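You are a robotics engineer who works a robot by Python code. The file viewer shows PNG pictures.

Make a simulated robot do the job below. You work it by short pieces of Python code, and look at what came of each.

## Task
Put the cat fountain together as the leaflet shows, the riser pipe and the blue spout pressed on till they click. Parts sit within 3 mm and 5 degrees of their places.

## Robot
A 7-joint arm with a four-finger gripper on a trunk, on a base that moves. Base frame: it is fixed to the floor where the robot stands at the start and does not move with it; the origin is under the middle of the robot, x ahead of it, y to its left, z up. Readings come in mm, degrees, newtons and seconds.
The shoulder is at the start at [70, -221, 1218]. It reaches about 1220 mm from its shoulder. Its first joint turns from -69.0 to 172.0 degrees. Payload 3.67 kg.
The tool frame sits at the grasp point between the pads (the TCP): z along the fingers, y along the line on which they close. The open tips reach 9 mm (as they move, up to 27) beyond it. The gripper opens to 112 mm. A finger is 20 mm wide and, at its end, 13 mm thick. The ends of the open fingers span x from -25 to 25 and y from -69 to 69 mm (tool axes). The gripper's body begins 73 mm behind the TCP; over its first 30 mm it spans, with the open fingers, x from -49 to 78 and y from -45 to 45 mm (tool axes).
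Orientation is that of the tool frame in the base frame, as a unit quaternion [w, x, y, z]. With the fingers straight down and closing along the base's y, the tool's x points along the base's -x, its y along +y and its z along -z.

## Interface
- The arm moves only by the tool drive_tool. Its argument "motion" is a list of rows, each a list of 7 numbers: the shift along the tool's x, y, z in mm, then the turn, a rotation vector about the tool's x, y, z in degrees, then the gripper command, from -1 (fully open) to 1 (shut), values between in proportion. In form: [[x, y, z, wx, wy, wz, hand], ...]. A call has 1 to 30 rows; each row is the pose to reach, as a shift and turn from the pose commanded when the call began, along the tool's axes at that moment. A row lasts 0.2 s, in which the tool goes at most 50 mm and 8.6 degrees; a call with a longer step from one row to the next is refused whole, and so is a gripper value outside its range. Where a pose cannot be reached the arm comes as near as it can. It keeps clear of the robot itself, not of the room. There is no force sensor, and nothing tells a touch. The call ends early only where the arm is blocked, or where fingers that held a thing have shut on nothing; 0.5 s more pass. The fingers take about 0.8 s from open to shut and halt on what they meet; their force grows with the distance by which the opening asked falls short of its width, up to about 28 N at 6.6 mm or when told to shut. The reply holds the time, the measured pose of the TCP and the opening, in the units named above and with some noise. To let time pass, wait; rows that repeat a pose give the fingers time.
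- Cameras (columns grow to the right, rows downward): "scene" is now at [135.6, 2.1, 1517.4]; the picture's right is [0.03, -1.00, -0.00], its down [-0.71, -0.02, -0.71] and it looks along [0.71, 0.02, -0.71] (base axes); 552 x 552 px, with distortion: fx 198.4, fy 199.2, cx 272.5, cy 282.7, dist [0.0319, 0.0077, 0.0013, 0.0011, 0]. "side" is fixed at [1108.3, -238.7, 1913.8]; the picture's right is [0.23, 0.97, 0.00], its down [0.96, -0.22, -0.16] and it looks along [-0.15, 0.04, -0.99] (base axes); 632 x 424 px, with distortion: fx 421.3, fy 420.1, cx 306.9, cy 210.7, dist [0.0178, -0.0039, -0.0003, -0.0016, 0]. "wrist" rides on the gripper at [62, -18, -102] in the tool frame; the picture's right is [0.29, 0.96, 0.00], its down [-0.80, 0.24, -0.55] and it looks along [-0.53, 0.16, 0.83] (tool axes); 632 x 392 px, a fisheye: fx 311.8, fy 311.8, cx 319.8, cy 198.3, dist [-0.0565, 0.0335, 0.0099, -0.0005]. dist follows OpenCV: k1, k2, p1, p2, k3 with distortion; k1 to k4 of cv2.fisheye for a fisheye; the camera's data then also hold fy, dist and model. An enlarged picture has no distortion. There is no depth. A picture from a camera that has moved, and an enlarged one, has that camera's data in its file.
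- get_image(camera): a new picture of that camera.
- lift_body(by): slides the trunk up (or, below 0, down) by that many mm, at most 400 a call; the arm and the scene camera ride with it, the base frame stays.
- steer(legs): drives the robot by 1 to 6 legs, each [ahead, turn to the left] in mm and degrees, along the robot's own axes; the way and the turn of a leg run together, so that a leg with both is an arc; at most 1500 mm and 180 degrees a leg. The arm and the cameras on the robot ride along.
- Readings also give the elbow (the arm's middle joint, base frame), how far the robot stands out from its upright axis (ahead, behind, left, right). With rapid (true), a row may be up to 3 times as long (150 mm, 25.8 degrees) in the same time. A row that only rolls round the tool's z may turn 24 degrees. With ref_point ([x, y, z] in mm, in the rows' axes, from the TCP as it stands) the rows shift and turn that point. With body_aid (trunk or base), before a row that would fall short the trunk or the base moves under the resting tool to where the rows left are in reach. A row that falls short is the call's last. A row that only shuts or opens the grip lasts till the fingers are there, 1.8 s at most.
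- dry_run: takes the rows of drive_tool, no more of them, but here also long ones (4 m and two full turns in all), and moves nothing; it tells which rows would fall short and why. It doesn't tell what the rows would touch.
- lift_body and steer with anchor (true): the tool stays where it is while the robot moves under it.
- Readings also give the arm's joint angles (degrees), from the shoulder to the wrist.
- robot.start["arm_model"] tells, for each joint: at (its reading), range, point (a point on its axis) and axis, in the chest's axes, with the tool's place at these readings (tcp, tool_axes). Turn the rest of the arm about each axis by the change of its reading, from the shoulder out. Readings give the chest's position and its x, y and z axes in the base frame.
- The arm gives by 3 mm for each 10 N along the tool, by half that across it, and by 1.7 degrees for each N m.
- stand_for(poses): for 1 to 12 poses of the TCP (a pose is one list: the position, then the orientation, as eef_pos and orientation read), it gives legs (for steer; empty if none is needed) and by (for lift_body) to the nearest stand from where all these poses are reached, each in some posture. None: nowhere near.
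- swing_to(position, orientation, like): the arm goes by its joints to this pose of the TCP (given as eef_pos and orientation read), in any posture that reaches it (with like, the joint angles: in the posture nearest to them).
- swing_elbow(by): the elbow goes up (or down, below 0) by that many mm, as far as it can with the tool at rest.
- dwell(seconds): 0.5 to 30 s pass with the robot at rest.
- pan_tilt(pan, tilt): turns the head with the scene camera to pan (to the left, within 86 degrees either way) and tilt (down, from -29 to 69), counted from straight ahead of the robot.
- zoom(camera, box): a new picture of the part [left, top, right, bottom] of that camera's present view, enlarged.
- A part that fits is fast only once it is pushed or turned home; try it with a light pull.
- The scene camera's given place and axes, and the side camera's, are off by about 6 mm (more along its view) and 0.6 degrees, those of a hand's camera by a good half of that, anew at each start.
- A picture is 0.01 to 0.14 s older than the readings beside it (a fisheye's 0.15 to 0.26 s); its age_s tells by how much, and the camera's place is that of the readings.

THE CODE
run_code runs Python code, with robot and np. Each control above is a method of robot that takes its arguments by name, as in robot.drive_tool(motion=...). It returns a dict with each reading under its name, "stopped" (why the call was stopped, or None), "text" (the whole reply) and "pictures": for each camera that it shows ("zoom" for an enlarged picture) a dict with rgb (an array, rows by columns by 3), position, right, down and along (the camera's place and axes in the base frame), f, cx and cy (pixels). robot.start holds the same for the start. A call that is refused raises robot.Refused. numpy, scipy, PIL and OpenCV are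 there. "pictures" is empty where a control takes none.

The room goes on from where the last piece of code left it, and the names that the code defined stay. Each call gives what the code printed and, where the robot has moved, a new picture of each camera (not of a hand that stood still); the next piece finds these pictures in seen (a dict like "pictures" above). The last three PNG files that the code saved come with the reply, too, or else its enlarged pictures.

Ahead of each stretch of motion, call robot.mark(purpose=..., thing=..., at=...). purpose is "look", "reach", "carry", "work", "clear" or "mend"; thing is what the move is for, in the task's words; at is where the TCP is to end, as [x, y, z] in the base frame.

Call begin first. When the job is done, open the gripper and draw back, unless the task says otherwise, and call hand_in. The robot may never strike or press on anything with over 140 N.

Request:
begin()

```text
The code runs in /workdir/runs/start0.
clock: 0.0
eef_pos: [541.0, -495.2, 1089.3]
orientation: [0.0, 0.0, 1.0, 0.0]
gripper_width: 112.1
joint angles: [138.4, -14.7, -51.2, 121.6, -126.8, 52.6, 102.7]
elbow: [425.2, -117.8, 1580.6]
trunk travel left (down, up): [-666.0, 174.0]
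robot x, y, heading: [1.9, 1.3, 0.2]
stands out: [596.0, 280.0, 300.0, 574.0]
chest position: [0.1, -1.4, 1216.8]
chest axes: [[1.0, 0.0, -0.0002], [0.0, 1.0, 0.0003], [0.0002, -0.0003, 1.0]]
head pan, tilt: [1.7, 45.1]
at 0 s; pictures: scene, wrist, side
```

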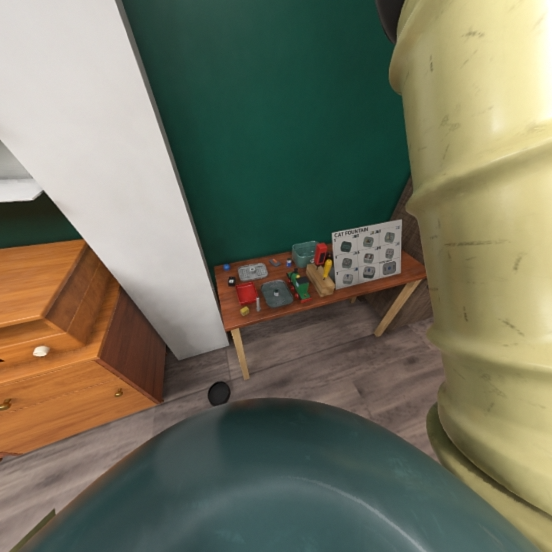

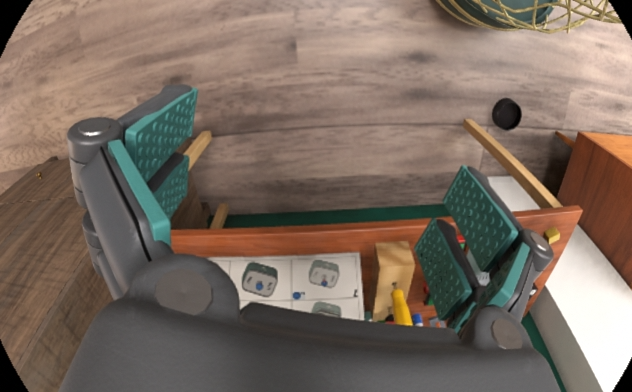

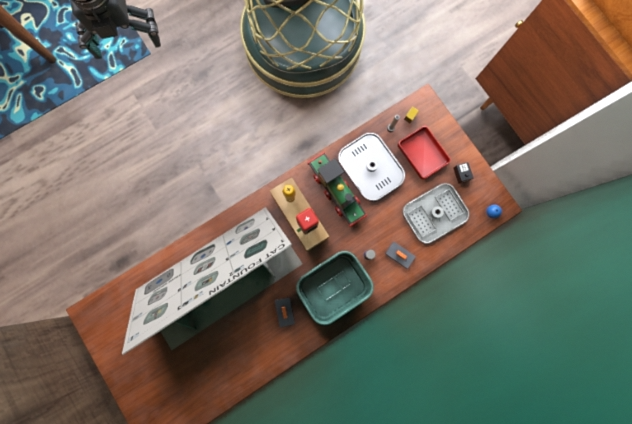

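```python
from PIL import Image
import cv2
def sv(p,name,scale=1):
    im=Image.fromarray(p['rgb'] if isinstance(p,dict) else p)
    if scale!=1: im=im.resize((int(im.width*scale),int(im.height*scale)),Image.LANCZOS)
    im.save(name)
r=robot.zoom(camera='scene',box=[325,212,410,297]); z1=r['pictures']['zoom']; print({k:v for k,v in z1.items() if k!='rgb'}, z1['rgb'].shape); sv(z1,'a.png',2)
r=robot.zoom(camera='side',box=[260,80,530,340]); z2=r['pictures']['zoom']; print({k:v for k,v in z2.items() if k!='rgb'}, z2['rgb'].shape); sv(z2,'b.png',2)
r=robot.zoom(camera='scene',box=[210,215,340,345]); z3=r['pictures']['zoom']; sv(z3,'c.png',2)
print(robot.start.keys()); print(robot.start['arm_model'])
```

```text
{'position': array([ 135.6,    2.1, 1517.4]), 'right': array([ 3.000e-02, -9.995e-01, -3.000e-04]), 'down': array([-0.708 , -0.021 , -0.7059]), 'along': array([ 0.7056,  0.0214, -0.7083]), 'f': 1301.2, 'cx': -337.5, 'cy': 459.2, 'age_s': 0.127} (552, 552, 3)
{'position': array([1108.3, -238.7, 1913.8]), 'right': array([0.2275, 0.9738, 0.    ]), 'down': array([ 0.9615, -0.2246, -0.1584]), 'along': array([-0.1542,  0.036 , -0.9874]), 'f': 681.8, 'cx': 173.6, 'cy': 211.6, 'age_s': 0.112} (421, 632, 3)
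dict_keys(['stopped', 'text', 'clock', 'eef_pos', 'orientation', 'gripper_width', 'joint angles', 'elbow', 'trunk travel left (down, up)', 'robot x, y, heading', 'stands out', 'chest position', 'chest axes', 'head pan, tilt', 'pictures', 'arm_model'])
{'at': [138.42, -14.72, -51.23, 121.62, -126.77, 52.62, 102.66], 'range': [[-66.0, 170.0], [-23.0, 147.0], [-147.0, 147.0], [2.0, 144.0], [-164.0, 164.0], [-115.0, 115.0], [-172.0, 172.0]], 'point': [[69.8, -135.8, 0.1], [69.8, -221.1, 0.2], [169.9, -181.4, 113.0], [425.5, -116.4, 366.6], [483.7, -242.1, 290.8], [540.7, -495.2, 92.8], [540.7, -495.3, 37.8]], 'axis': [[0.0, -1.0, 0.0003], [0.7481, -0.0002, -0.6636], [0.6418, 0.2543, 0.7235], [0.4777, 0.6054, -0.6366], [0.1744, -0.7755, -0.6067], [0.9757, 0.2191, 0.0004], [0.0004, -0.0003, -1.0]], 'slides': [False, False, False, False, False, False, False], 'tcp': [540.7, -495.3, -128.7], 'tool_axes': [[-1.0, 0.0001, -0.0004], [0.0001, 1.0, -0.0003], [0.0004, -0.0003, -1.0]]}
at 0 s; pictures: a.png, b.png, c.png
```

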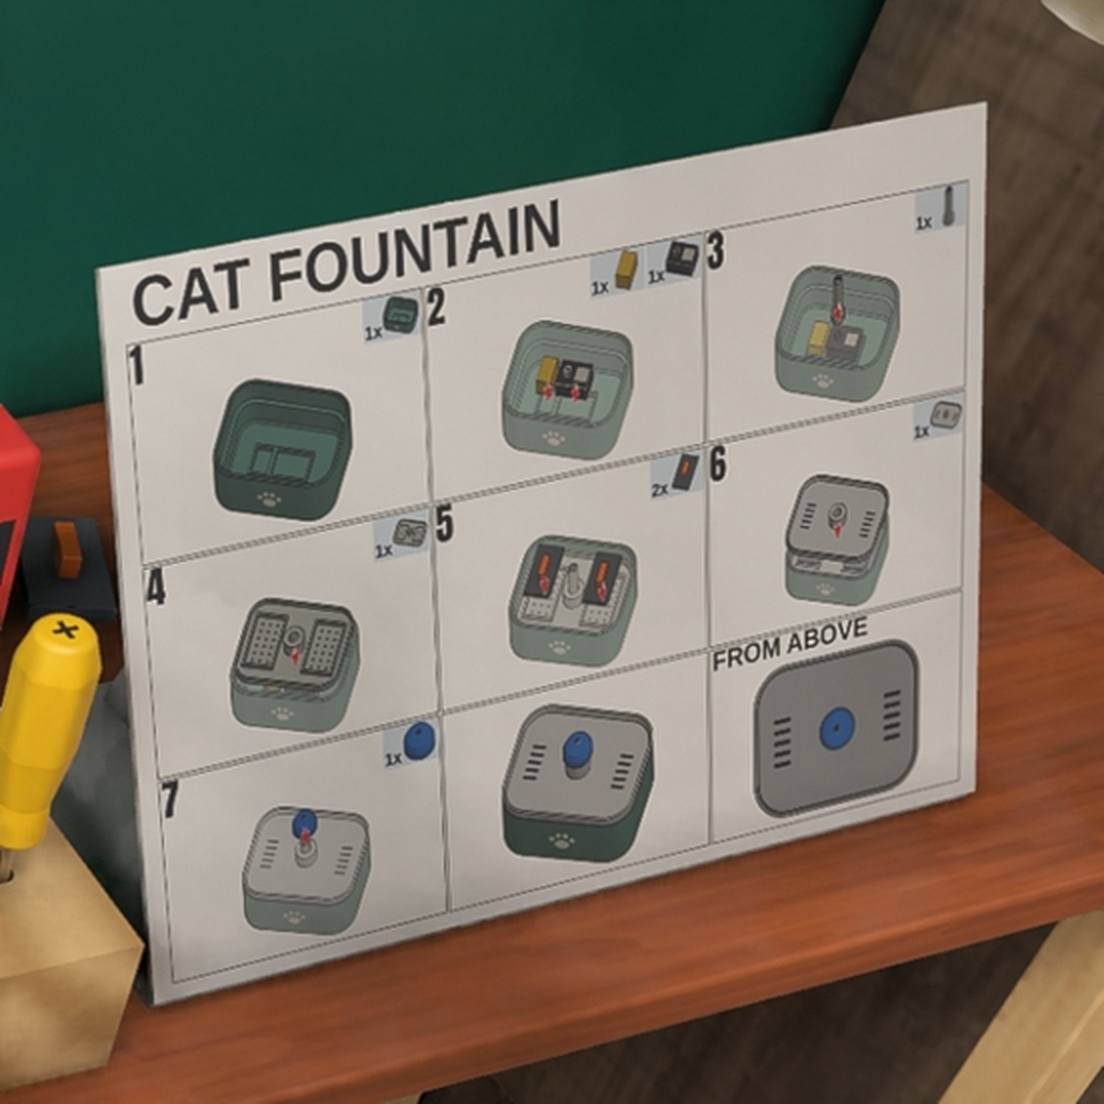

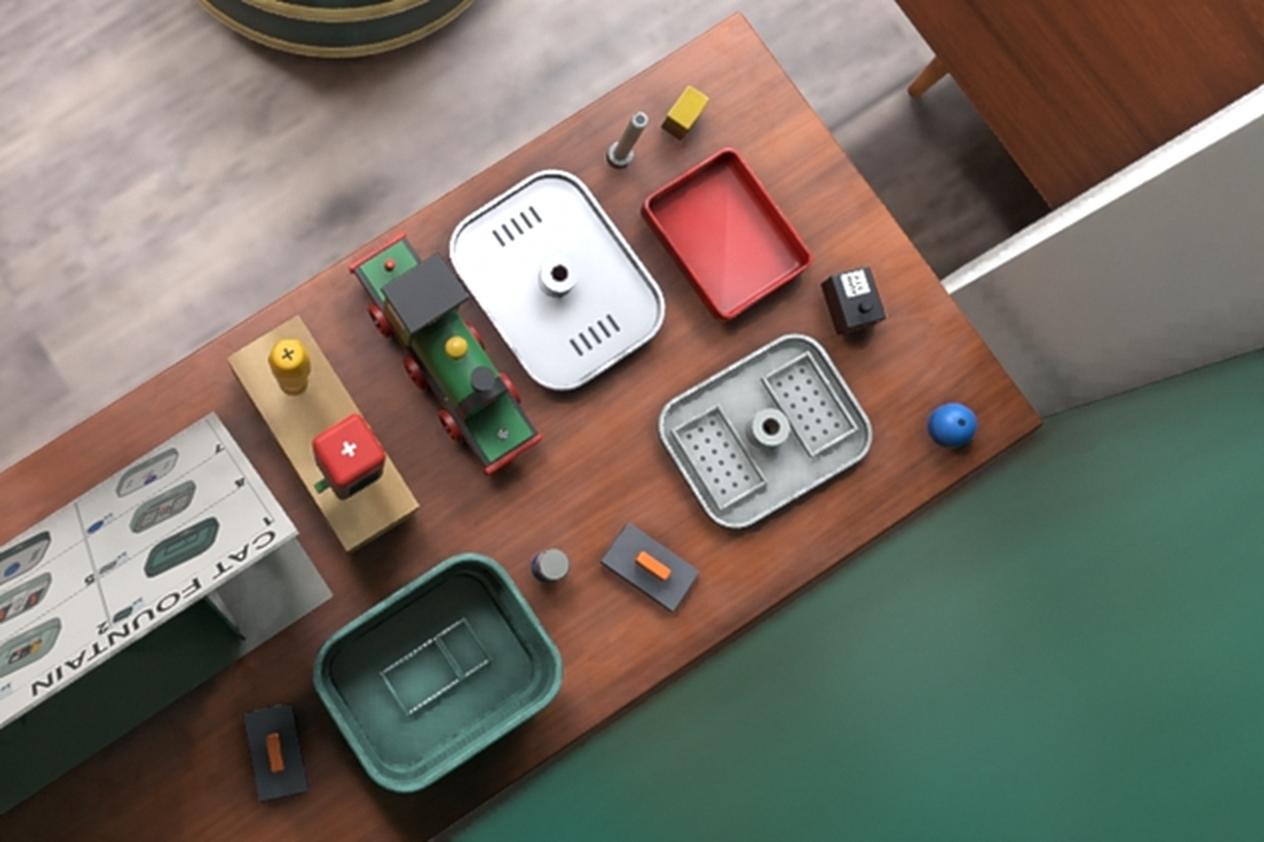

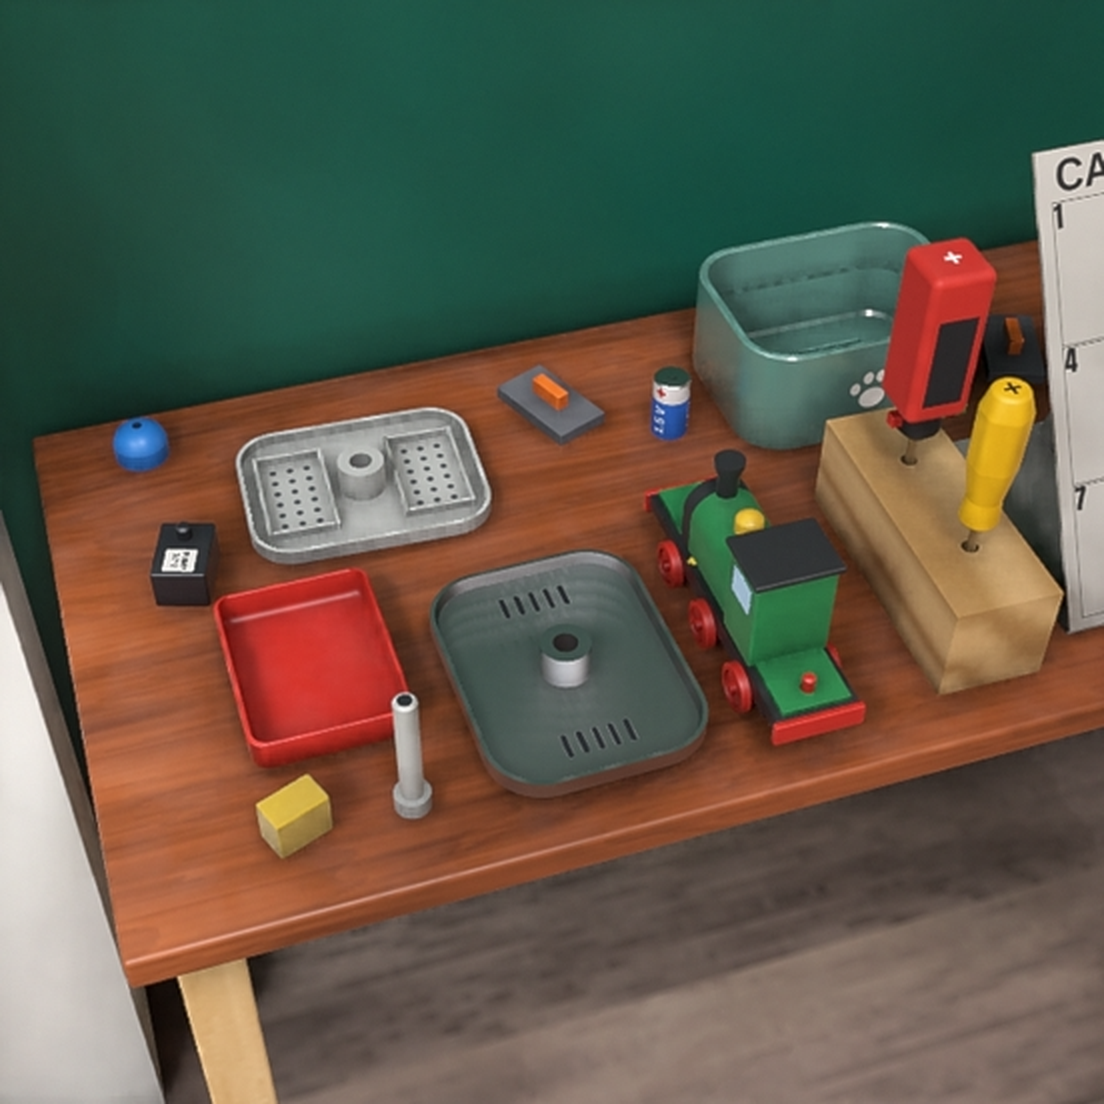

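```python
def zoom(cam,box):
    return robot.zoom(camera=cam,box=[float(b) for b in box])['pictures']['zoom']
sv(zoom('scene',[355,222,385,252]),'a.png',2)
sv(zoom('scene',[375,218,405,248]),'b.png',2)
sv(zoom('scene',[335,238,385,288]),'c.png',2)
```

```text
at 0 s; pictures: a.png, b.png, c.png
```

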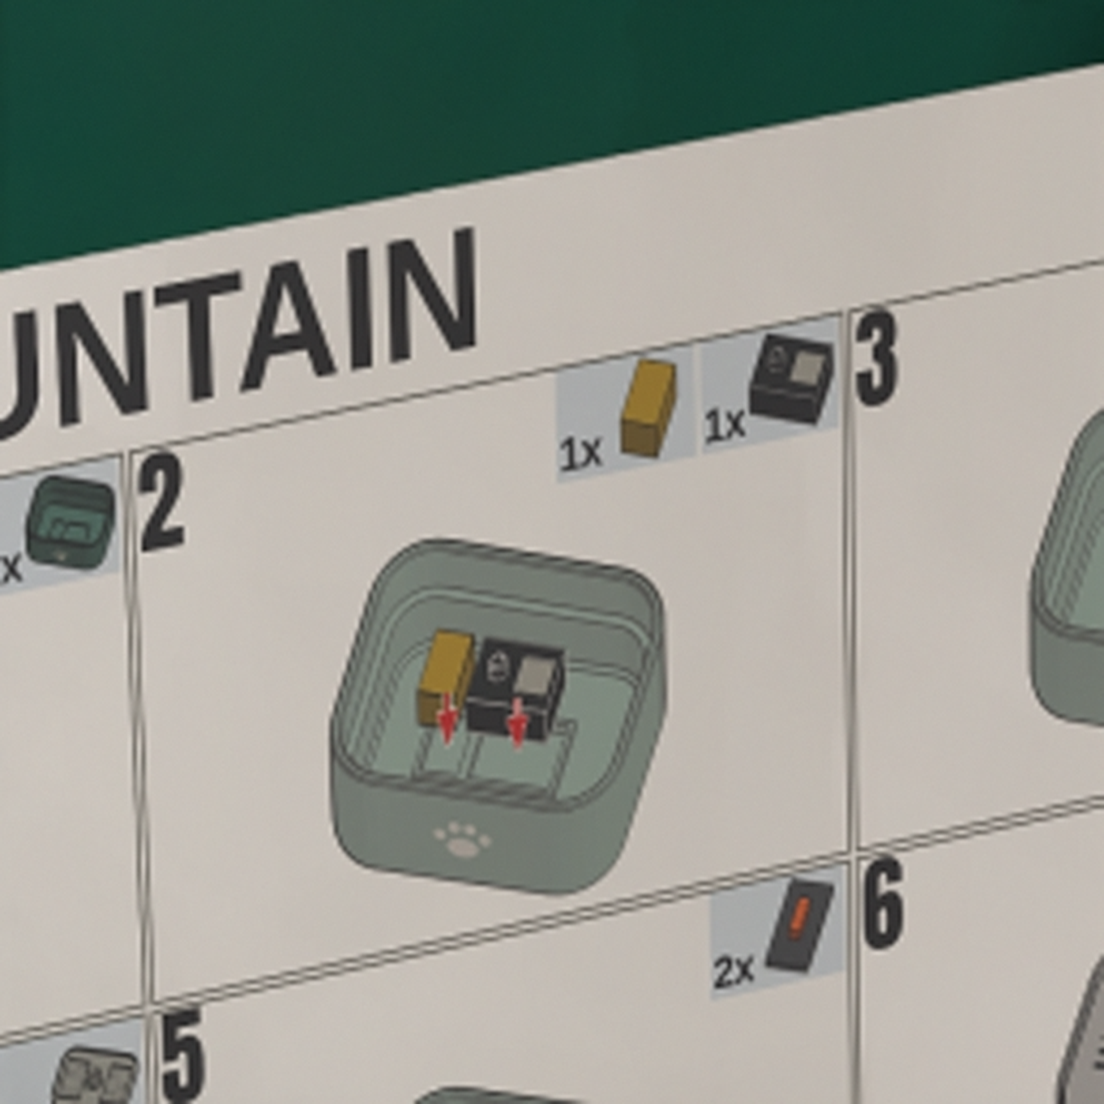

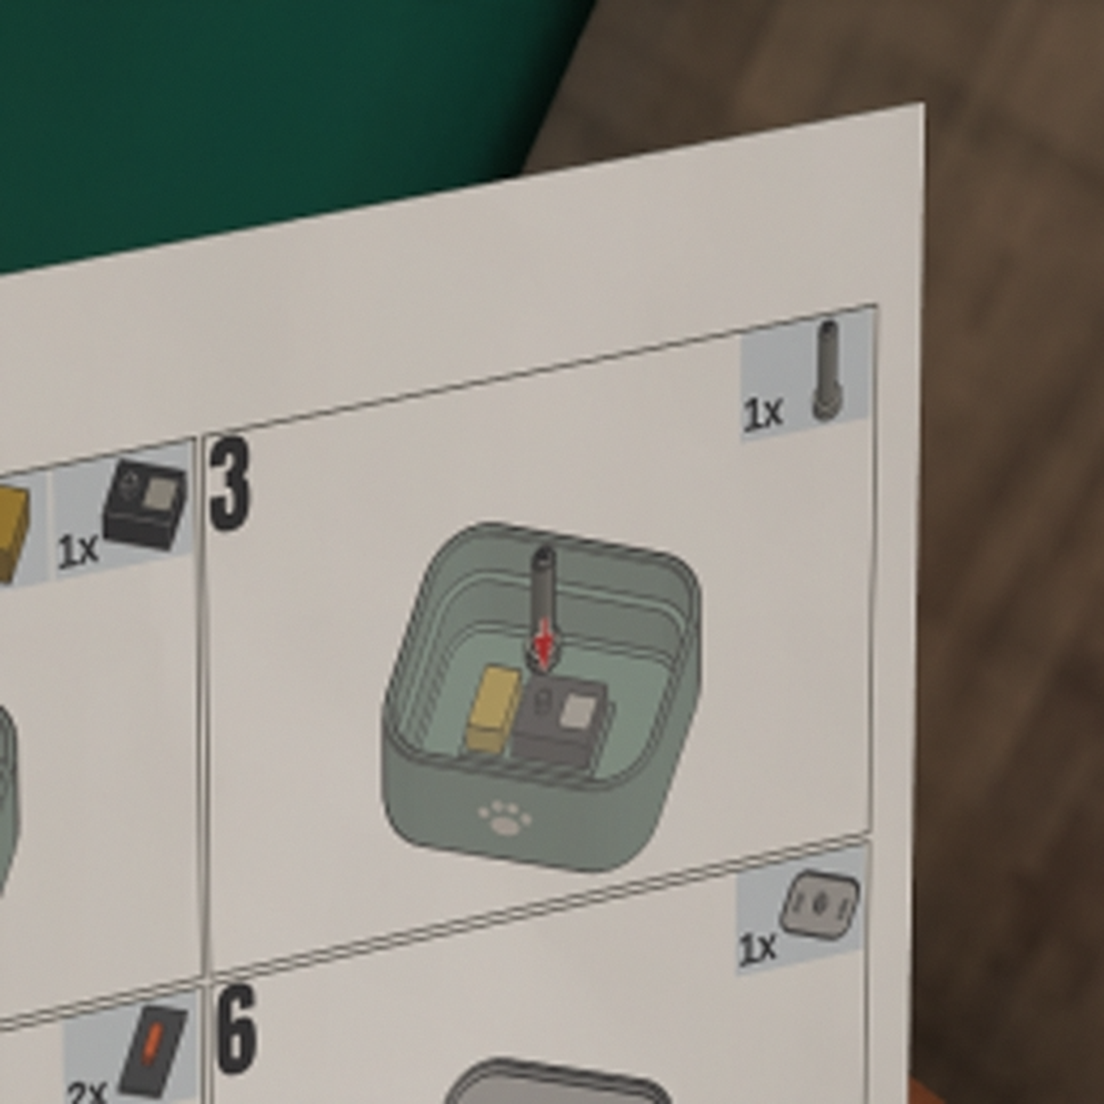

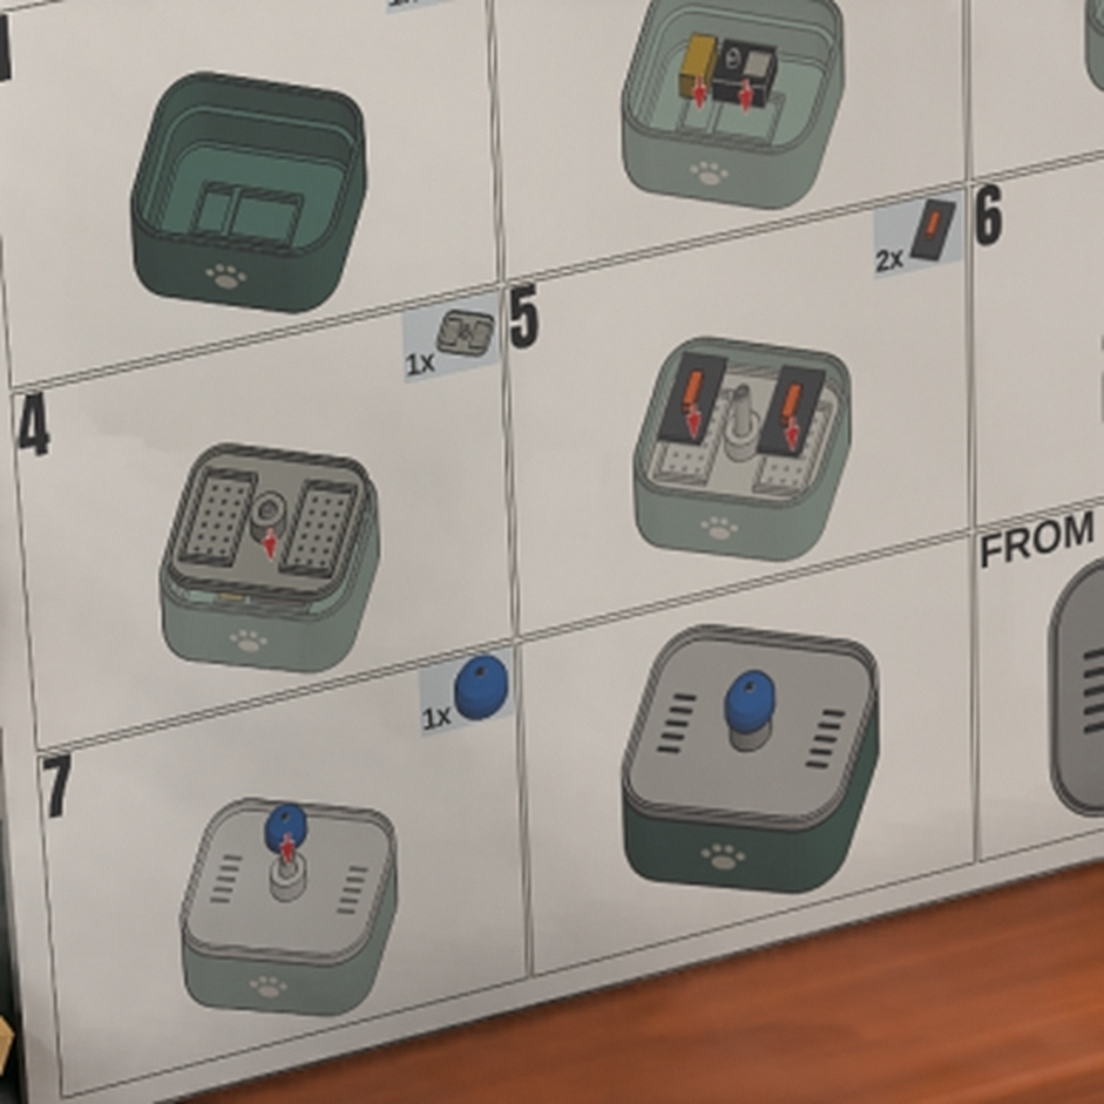

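```python
def ray(p,u,v):
    if p.get('dist') is not None:
        K=np.array([[p['f'],0,p['cx']],[0,p.get('fy',p['f']),p['cy']],[0,0,1.]])
        pt=np.array([[[u,v]]],float)
        if len(p['dist'])==4: x,y=cv2.fisheye.undistortPoints(pt,K,np.array(p['dist'],float))[0,0]
        else: x,y=cv2.undistortPoints(pt,K,np.array(p['dist'],float))[0,0]
    else:
        x=(u-p['cx'])/p['f']; y=(v-p['cy'])/p['f']
    d=x*np.array(p['right'])+y*np.array(p['down'])+np.array(p['along'])
    return np.array(p['position'],float), d/np.linalg.norm(d)
def proj(p,X):
    X=np.atleast_2d(np.array(X,float))-np.array(p['position'])
    c=np.stack([X@np.array(p['right']),X@np.array(p['down']),X@np.array(p['along'])],1)
    if p.get('dist') is not None:
        K=np.array([[p['f'],0,p['cx']],[0,p.get('fy',p['f']),p['cy']],[0,0,1.]])
        if len(p['dist'])==4: return cv2.fisheye.projectPoints(c[None],np.zeros(3),np.zeros(3),K,np.array(p['dist'],float))[0][0]
        return cv2.projectPoints(c,np.zeros(3),np.zeros(3),K,np.array(p['dist'],float))[0][:,0]
    return np.stack([p['cx']+p['f']*c[:,0]/c[:,2],p['cy']+p['f']*c[:,1]/c[:,2]],1)
def atz(p,u,v,z):
    o,d=ray(p,u,v); return o+d*(z-o[2])/d[2]
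def tri(*obs):
    A=np.zeros((3,3));b=np.zeros(3);rs=[]
    for p,u,v in obs:
        o,d=ray(p,u,v);M=np.eye(3)-np.outer(d,d);A+=M;b+=M@o;rs.append((o,M))
    X=np.linalg.solve(A,b)
    return X,[round(float(np.linalg.norm(M@(X-o))),1) for o,M in rs]
def h(u,s=2): return (u+0.5)/s-0.5
np.set_printoptions(precision=1,suppress=True,linewidth=160)
for k,p in robot.start['pictures'].items(): print(k,{a:b for a,b in p.items() if a!='rgb'})
pts={'pipe top':((640,120),(404,700)),'lid hub':((559,273),(565,643)),'tray hub':((771,427),(360,461)),'spout top':((961,423),(136,425)),'pump nip':((866,307),(183,528)),
'batt':((552,565),(672,377)),'red+':((349,449),(952,258)),'yel+':((288,355),(1012,387)),'table FL':((741,12),(124,964)),'table BL':((1043,424),(34,438)),'chimney':((483,379),(730,461)),'f1 handle':((654,565),(550,385)),'sponge top':((688,107),(293,799))}
for k,(a,b) in pts.items(): print(k,*tri((z2,h(a[0]),h(a[1])),(z3,h(b[0]),h(b[1]))))
zs1=zoom('side',[280,245,400,330]); sv(zs1,'a.png',2)
zs2=zoom('side',[395,155,510,250]); sv(zs2,'b.png',2)
zs3=zoom('side',[330,100,450,205]); sv(zs3,'c.png',2)
```

```text
scene {'position': array([ 135.6,    2.1, 1517.4]), 'right': array([ 0., -1., -0.]), 'down': array([-0.7, -0. , -0.7]), 'along': array([ 0.7,  0. , -0.7]), 'f': 198.4, 'cx': 272.5, 'cy': 282.7, 'fy': 199.2, 'dist': array([0., 0., 0., 0., 0.]), 'model': 'radial', 'age_s': 0.127}
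wrist {'position': array([ 480.4, -514. , 1191.1]), 'right': array([-0.3,  1. ,  0. ]), 'down': array([0.8, 0.2, 0.6]), 'along': array([ 0.5,  0.2, -0.8]), 'f': 311.8, 'cx': 319.8, 'cy': 198.3, 'fy': 311.8, 'dist': array([-0.1,  0. ,  0. , -0. ]), 'model': 'fisheye', 'age_s': 0.217}
side {'position': array([1108.3, -238.7, 1913.8]), 'right': array([0.2, 1. , 0. ]), 'down': array([ 1. , -0.2, -0.2]), 'along': array([-0.2,  0. , -1. ]), 'f': 421.3, 'cx': 306.9, 'cy': 210.7, 'fy': 420.1, 'dist': array([ 0., -0., -0., -0.,  0.]), 'model': 'radial', 'age_s': 0.112}
pipe top [739.2  95.7 815.2] [5.5, 5.5]
lid hub [838.6   8.4 755.9] [5.6, 5.6]
tray hub [1011.9  153.   749. ] [6.2, 6.2]
spout top [1046.3  314.6  748.6] [5.6, 5.6]
pump nip [930.4 259.3 759.6] [5.7, 5.7]
batt [1083.9  -63.3  769.6] [5.5, 5.5]
red+ [ 974.  -212.7  948. ] [6.1, 6.1]
yel+ [ 890.7 -239.5  919. ] [5.8, 5.8]
table FL [627.5 243.6 721.1] [5.6, 5.6]
table BL [1062.3  397.3  721.3] [6.2, 6.2]
chimney [926.9 -90.3 829. ] [6.3, 6.3]
f1 handle [1103.2   24.2  745.5] [6.4, 6.4]
sponge top [716.7 159.8 753.6] [5.4, 5.4]
at 0 s; pictures: a.png, b.png, c.png
```

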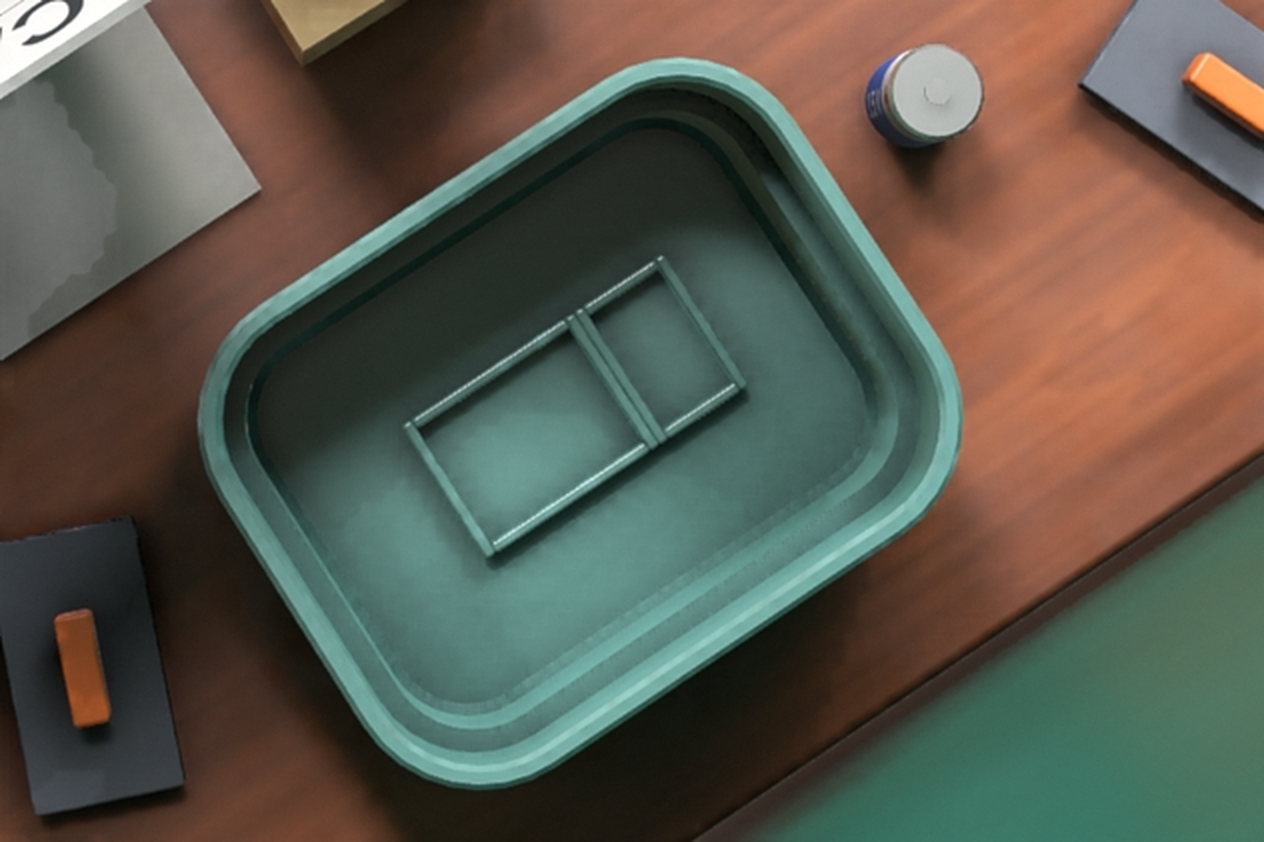

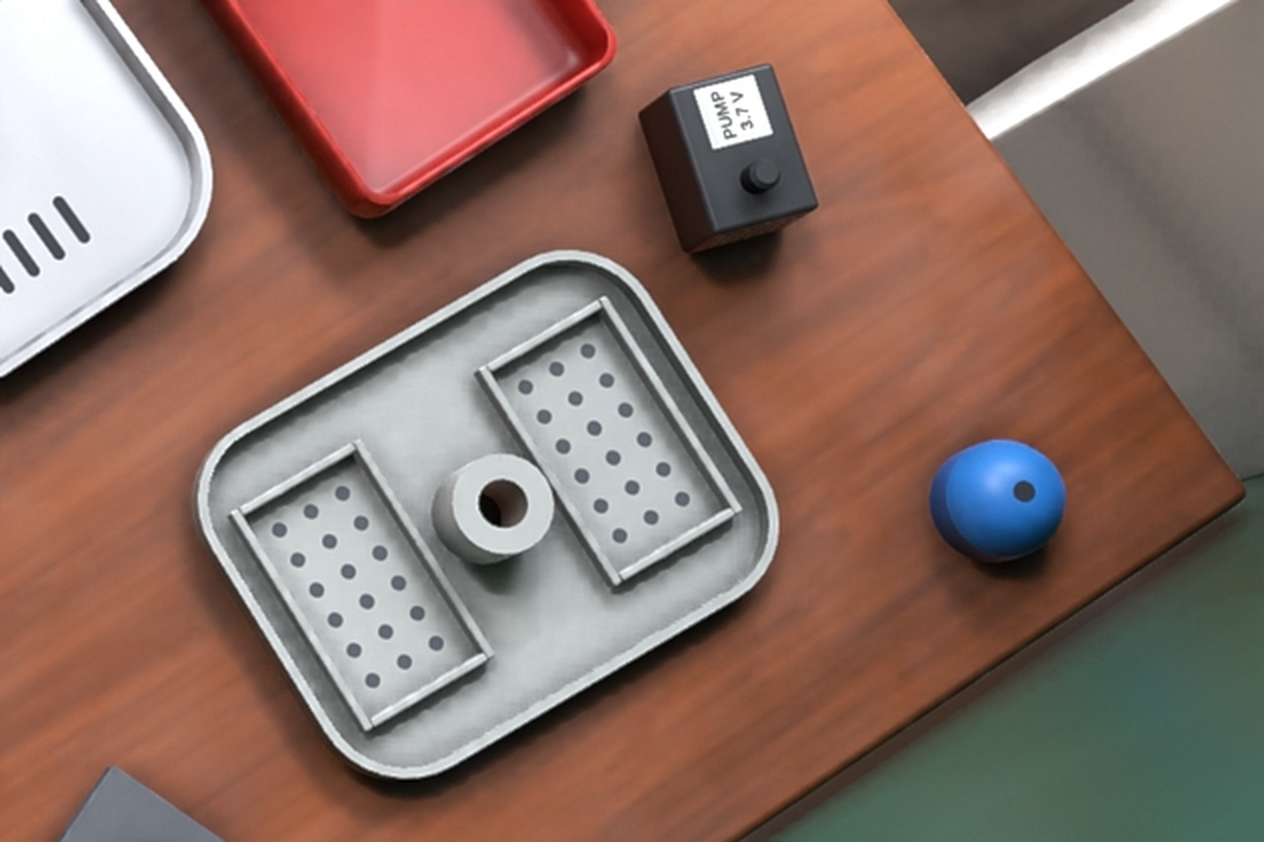

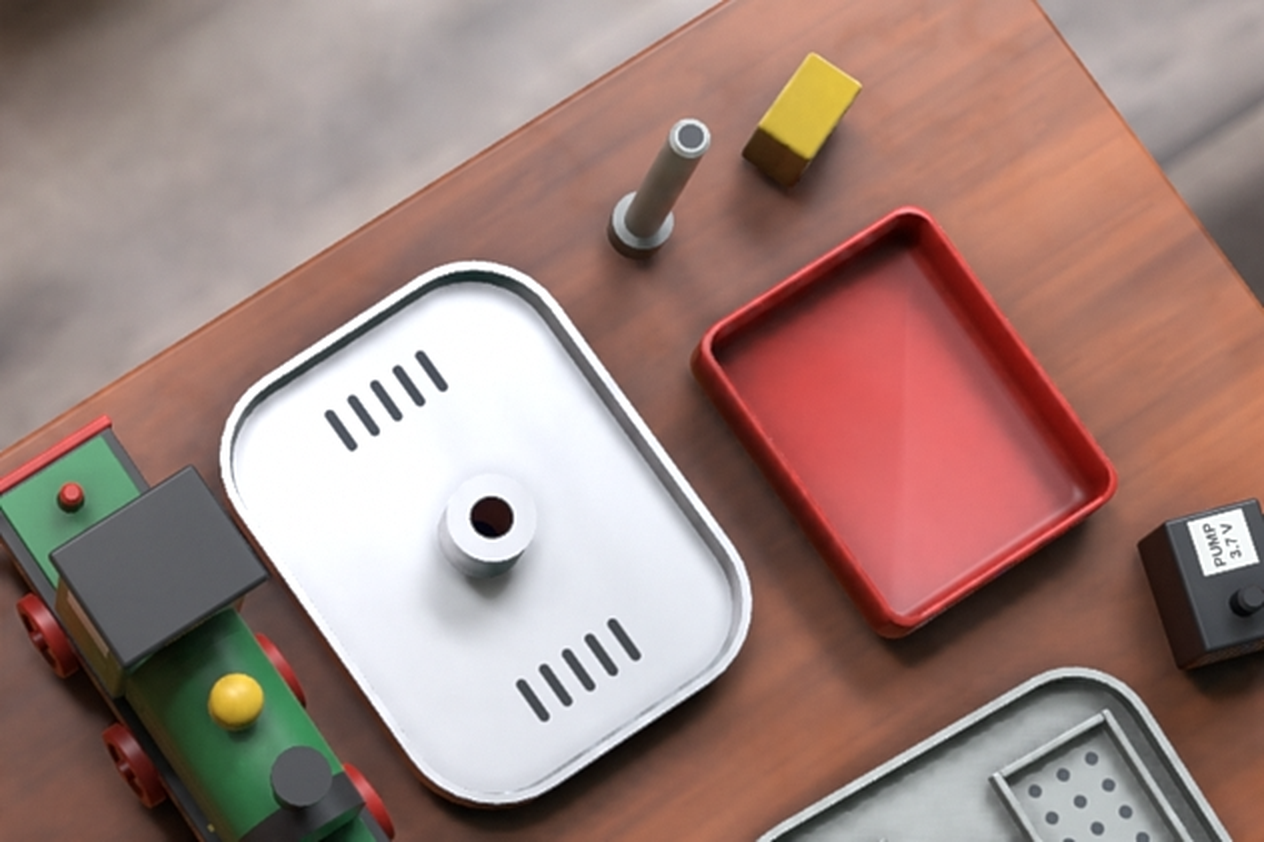

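```python
zc1=zoom('scene',[280,232,340,292]); sv(zc1,'a.png',2)
zc2=zoom('scene',[218,245,278,305]); sv(zc2,'b.png',2)
zc3=zoom('scene',[235,268,297,330]); sv(zc3,'c.png',2)
```

```text
at 0 s; pictures: a.png, b.png, c.png
```

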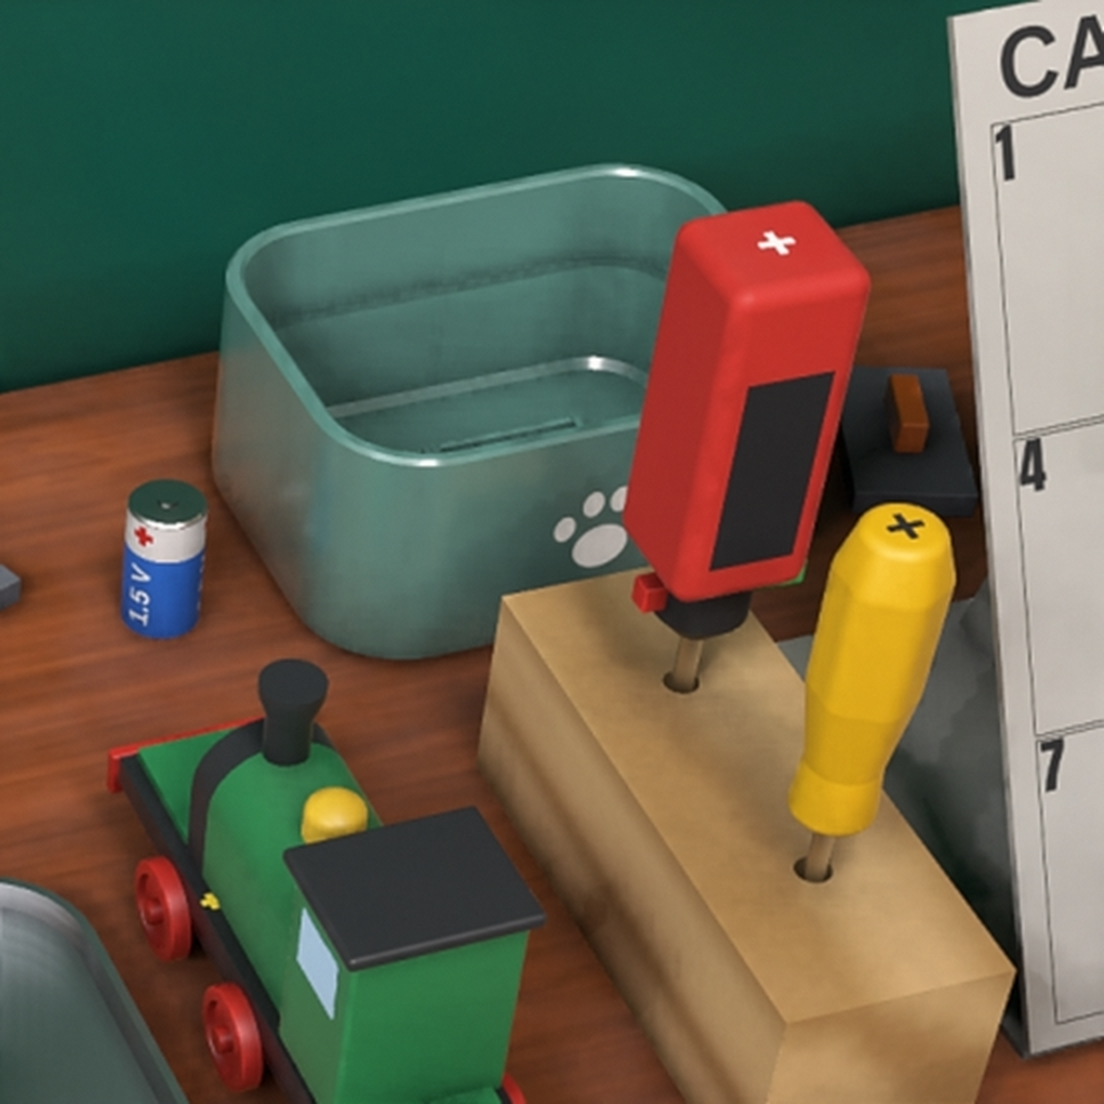

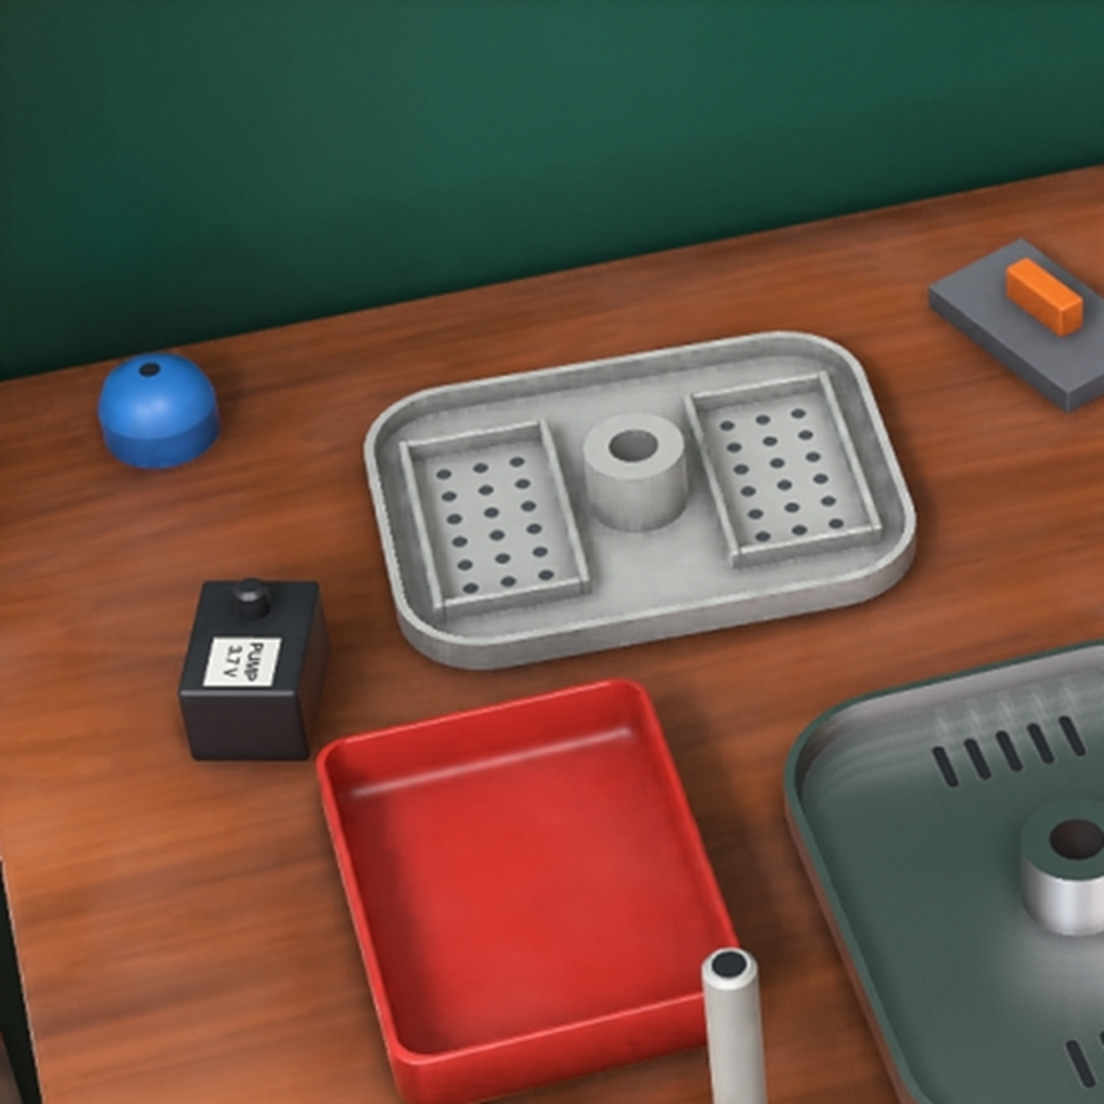

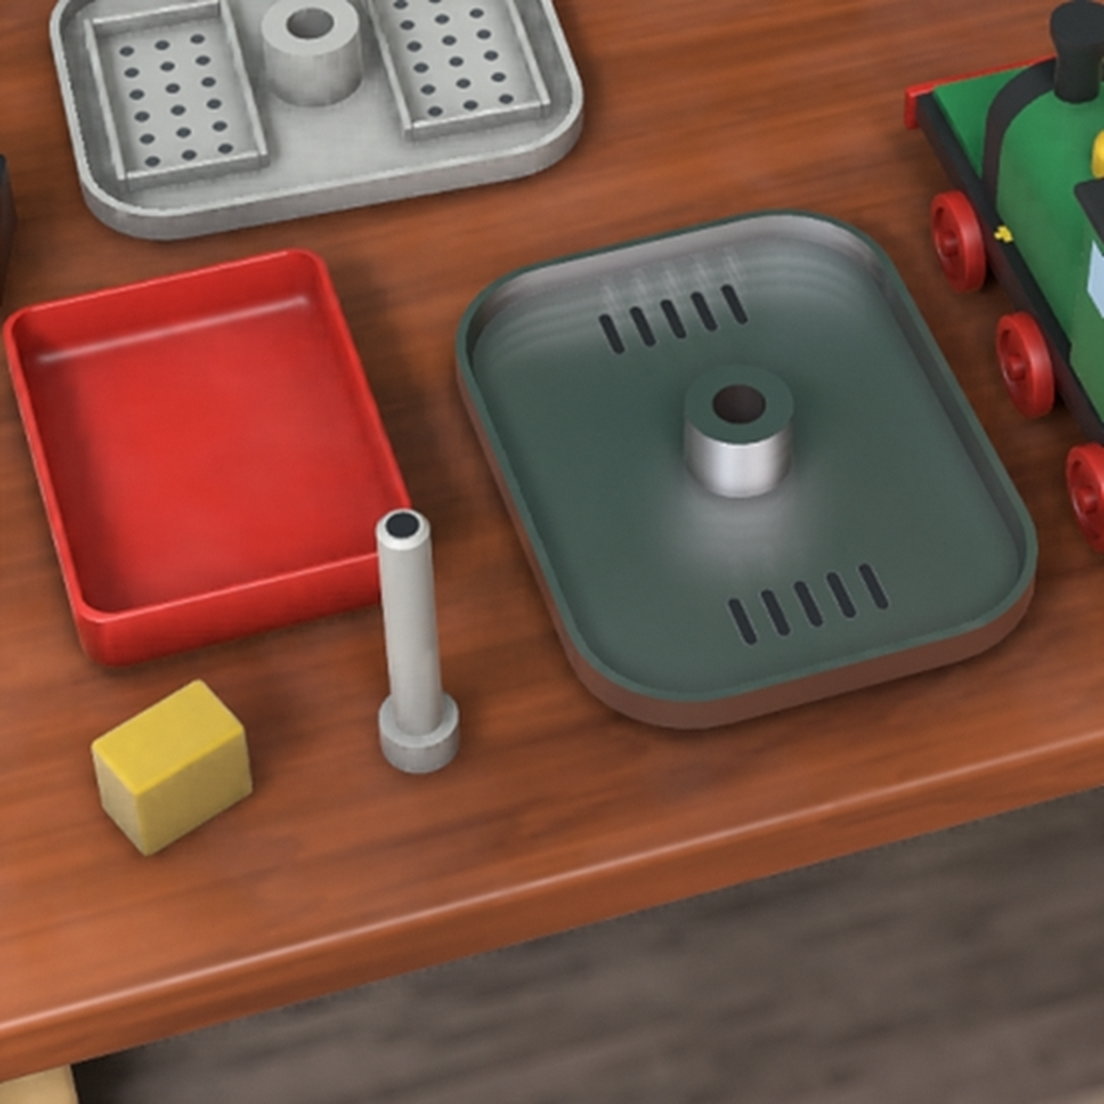

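```python
zg1=zoom('side',[60,0,180,80]); sv(zg1,'a.png',2)
w0=robot.get_image(camera='wrist')['pictures']['wrist']; sv(w0,'b.png',2)
zw0=zoom('wrist',[330,150,600,350]); sv(zw0,'c.png',2)
print({k:v for k,v in zw0.items() if k!='rgb'})
```

```text
{'position': array([ 480.4, -514. , 1191.1]), 'right': array([-0.3,  1. ,  0. ]), 'down': array([0.8, 0.2, 0.6]), 'along': array([ 0.5,  0.2, -0.8]), 'f': 438.5, 'cx': -14.7, 'cy': 190.5, 'age_s': 0.217}
at 0 s; pictures: a.png, b.png, c.png
```

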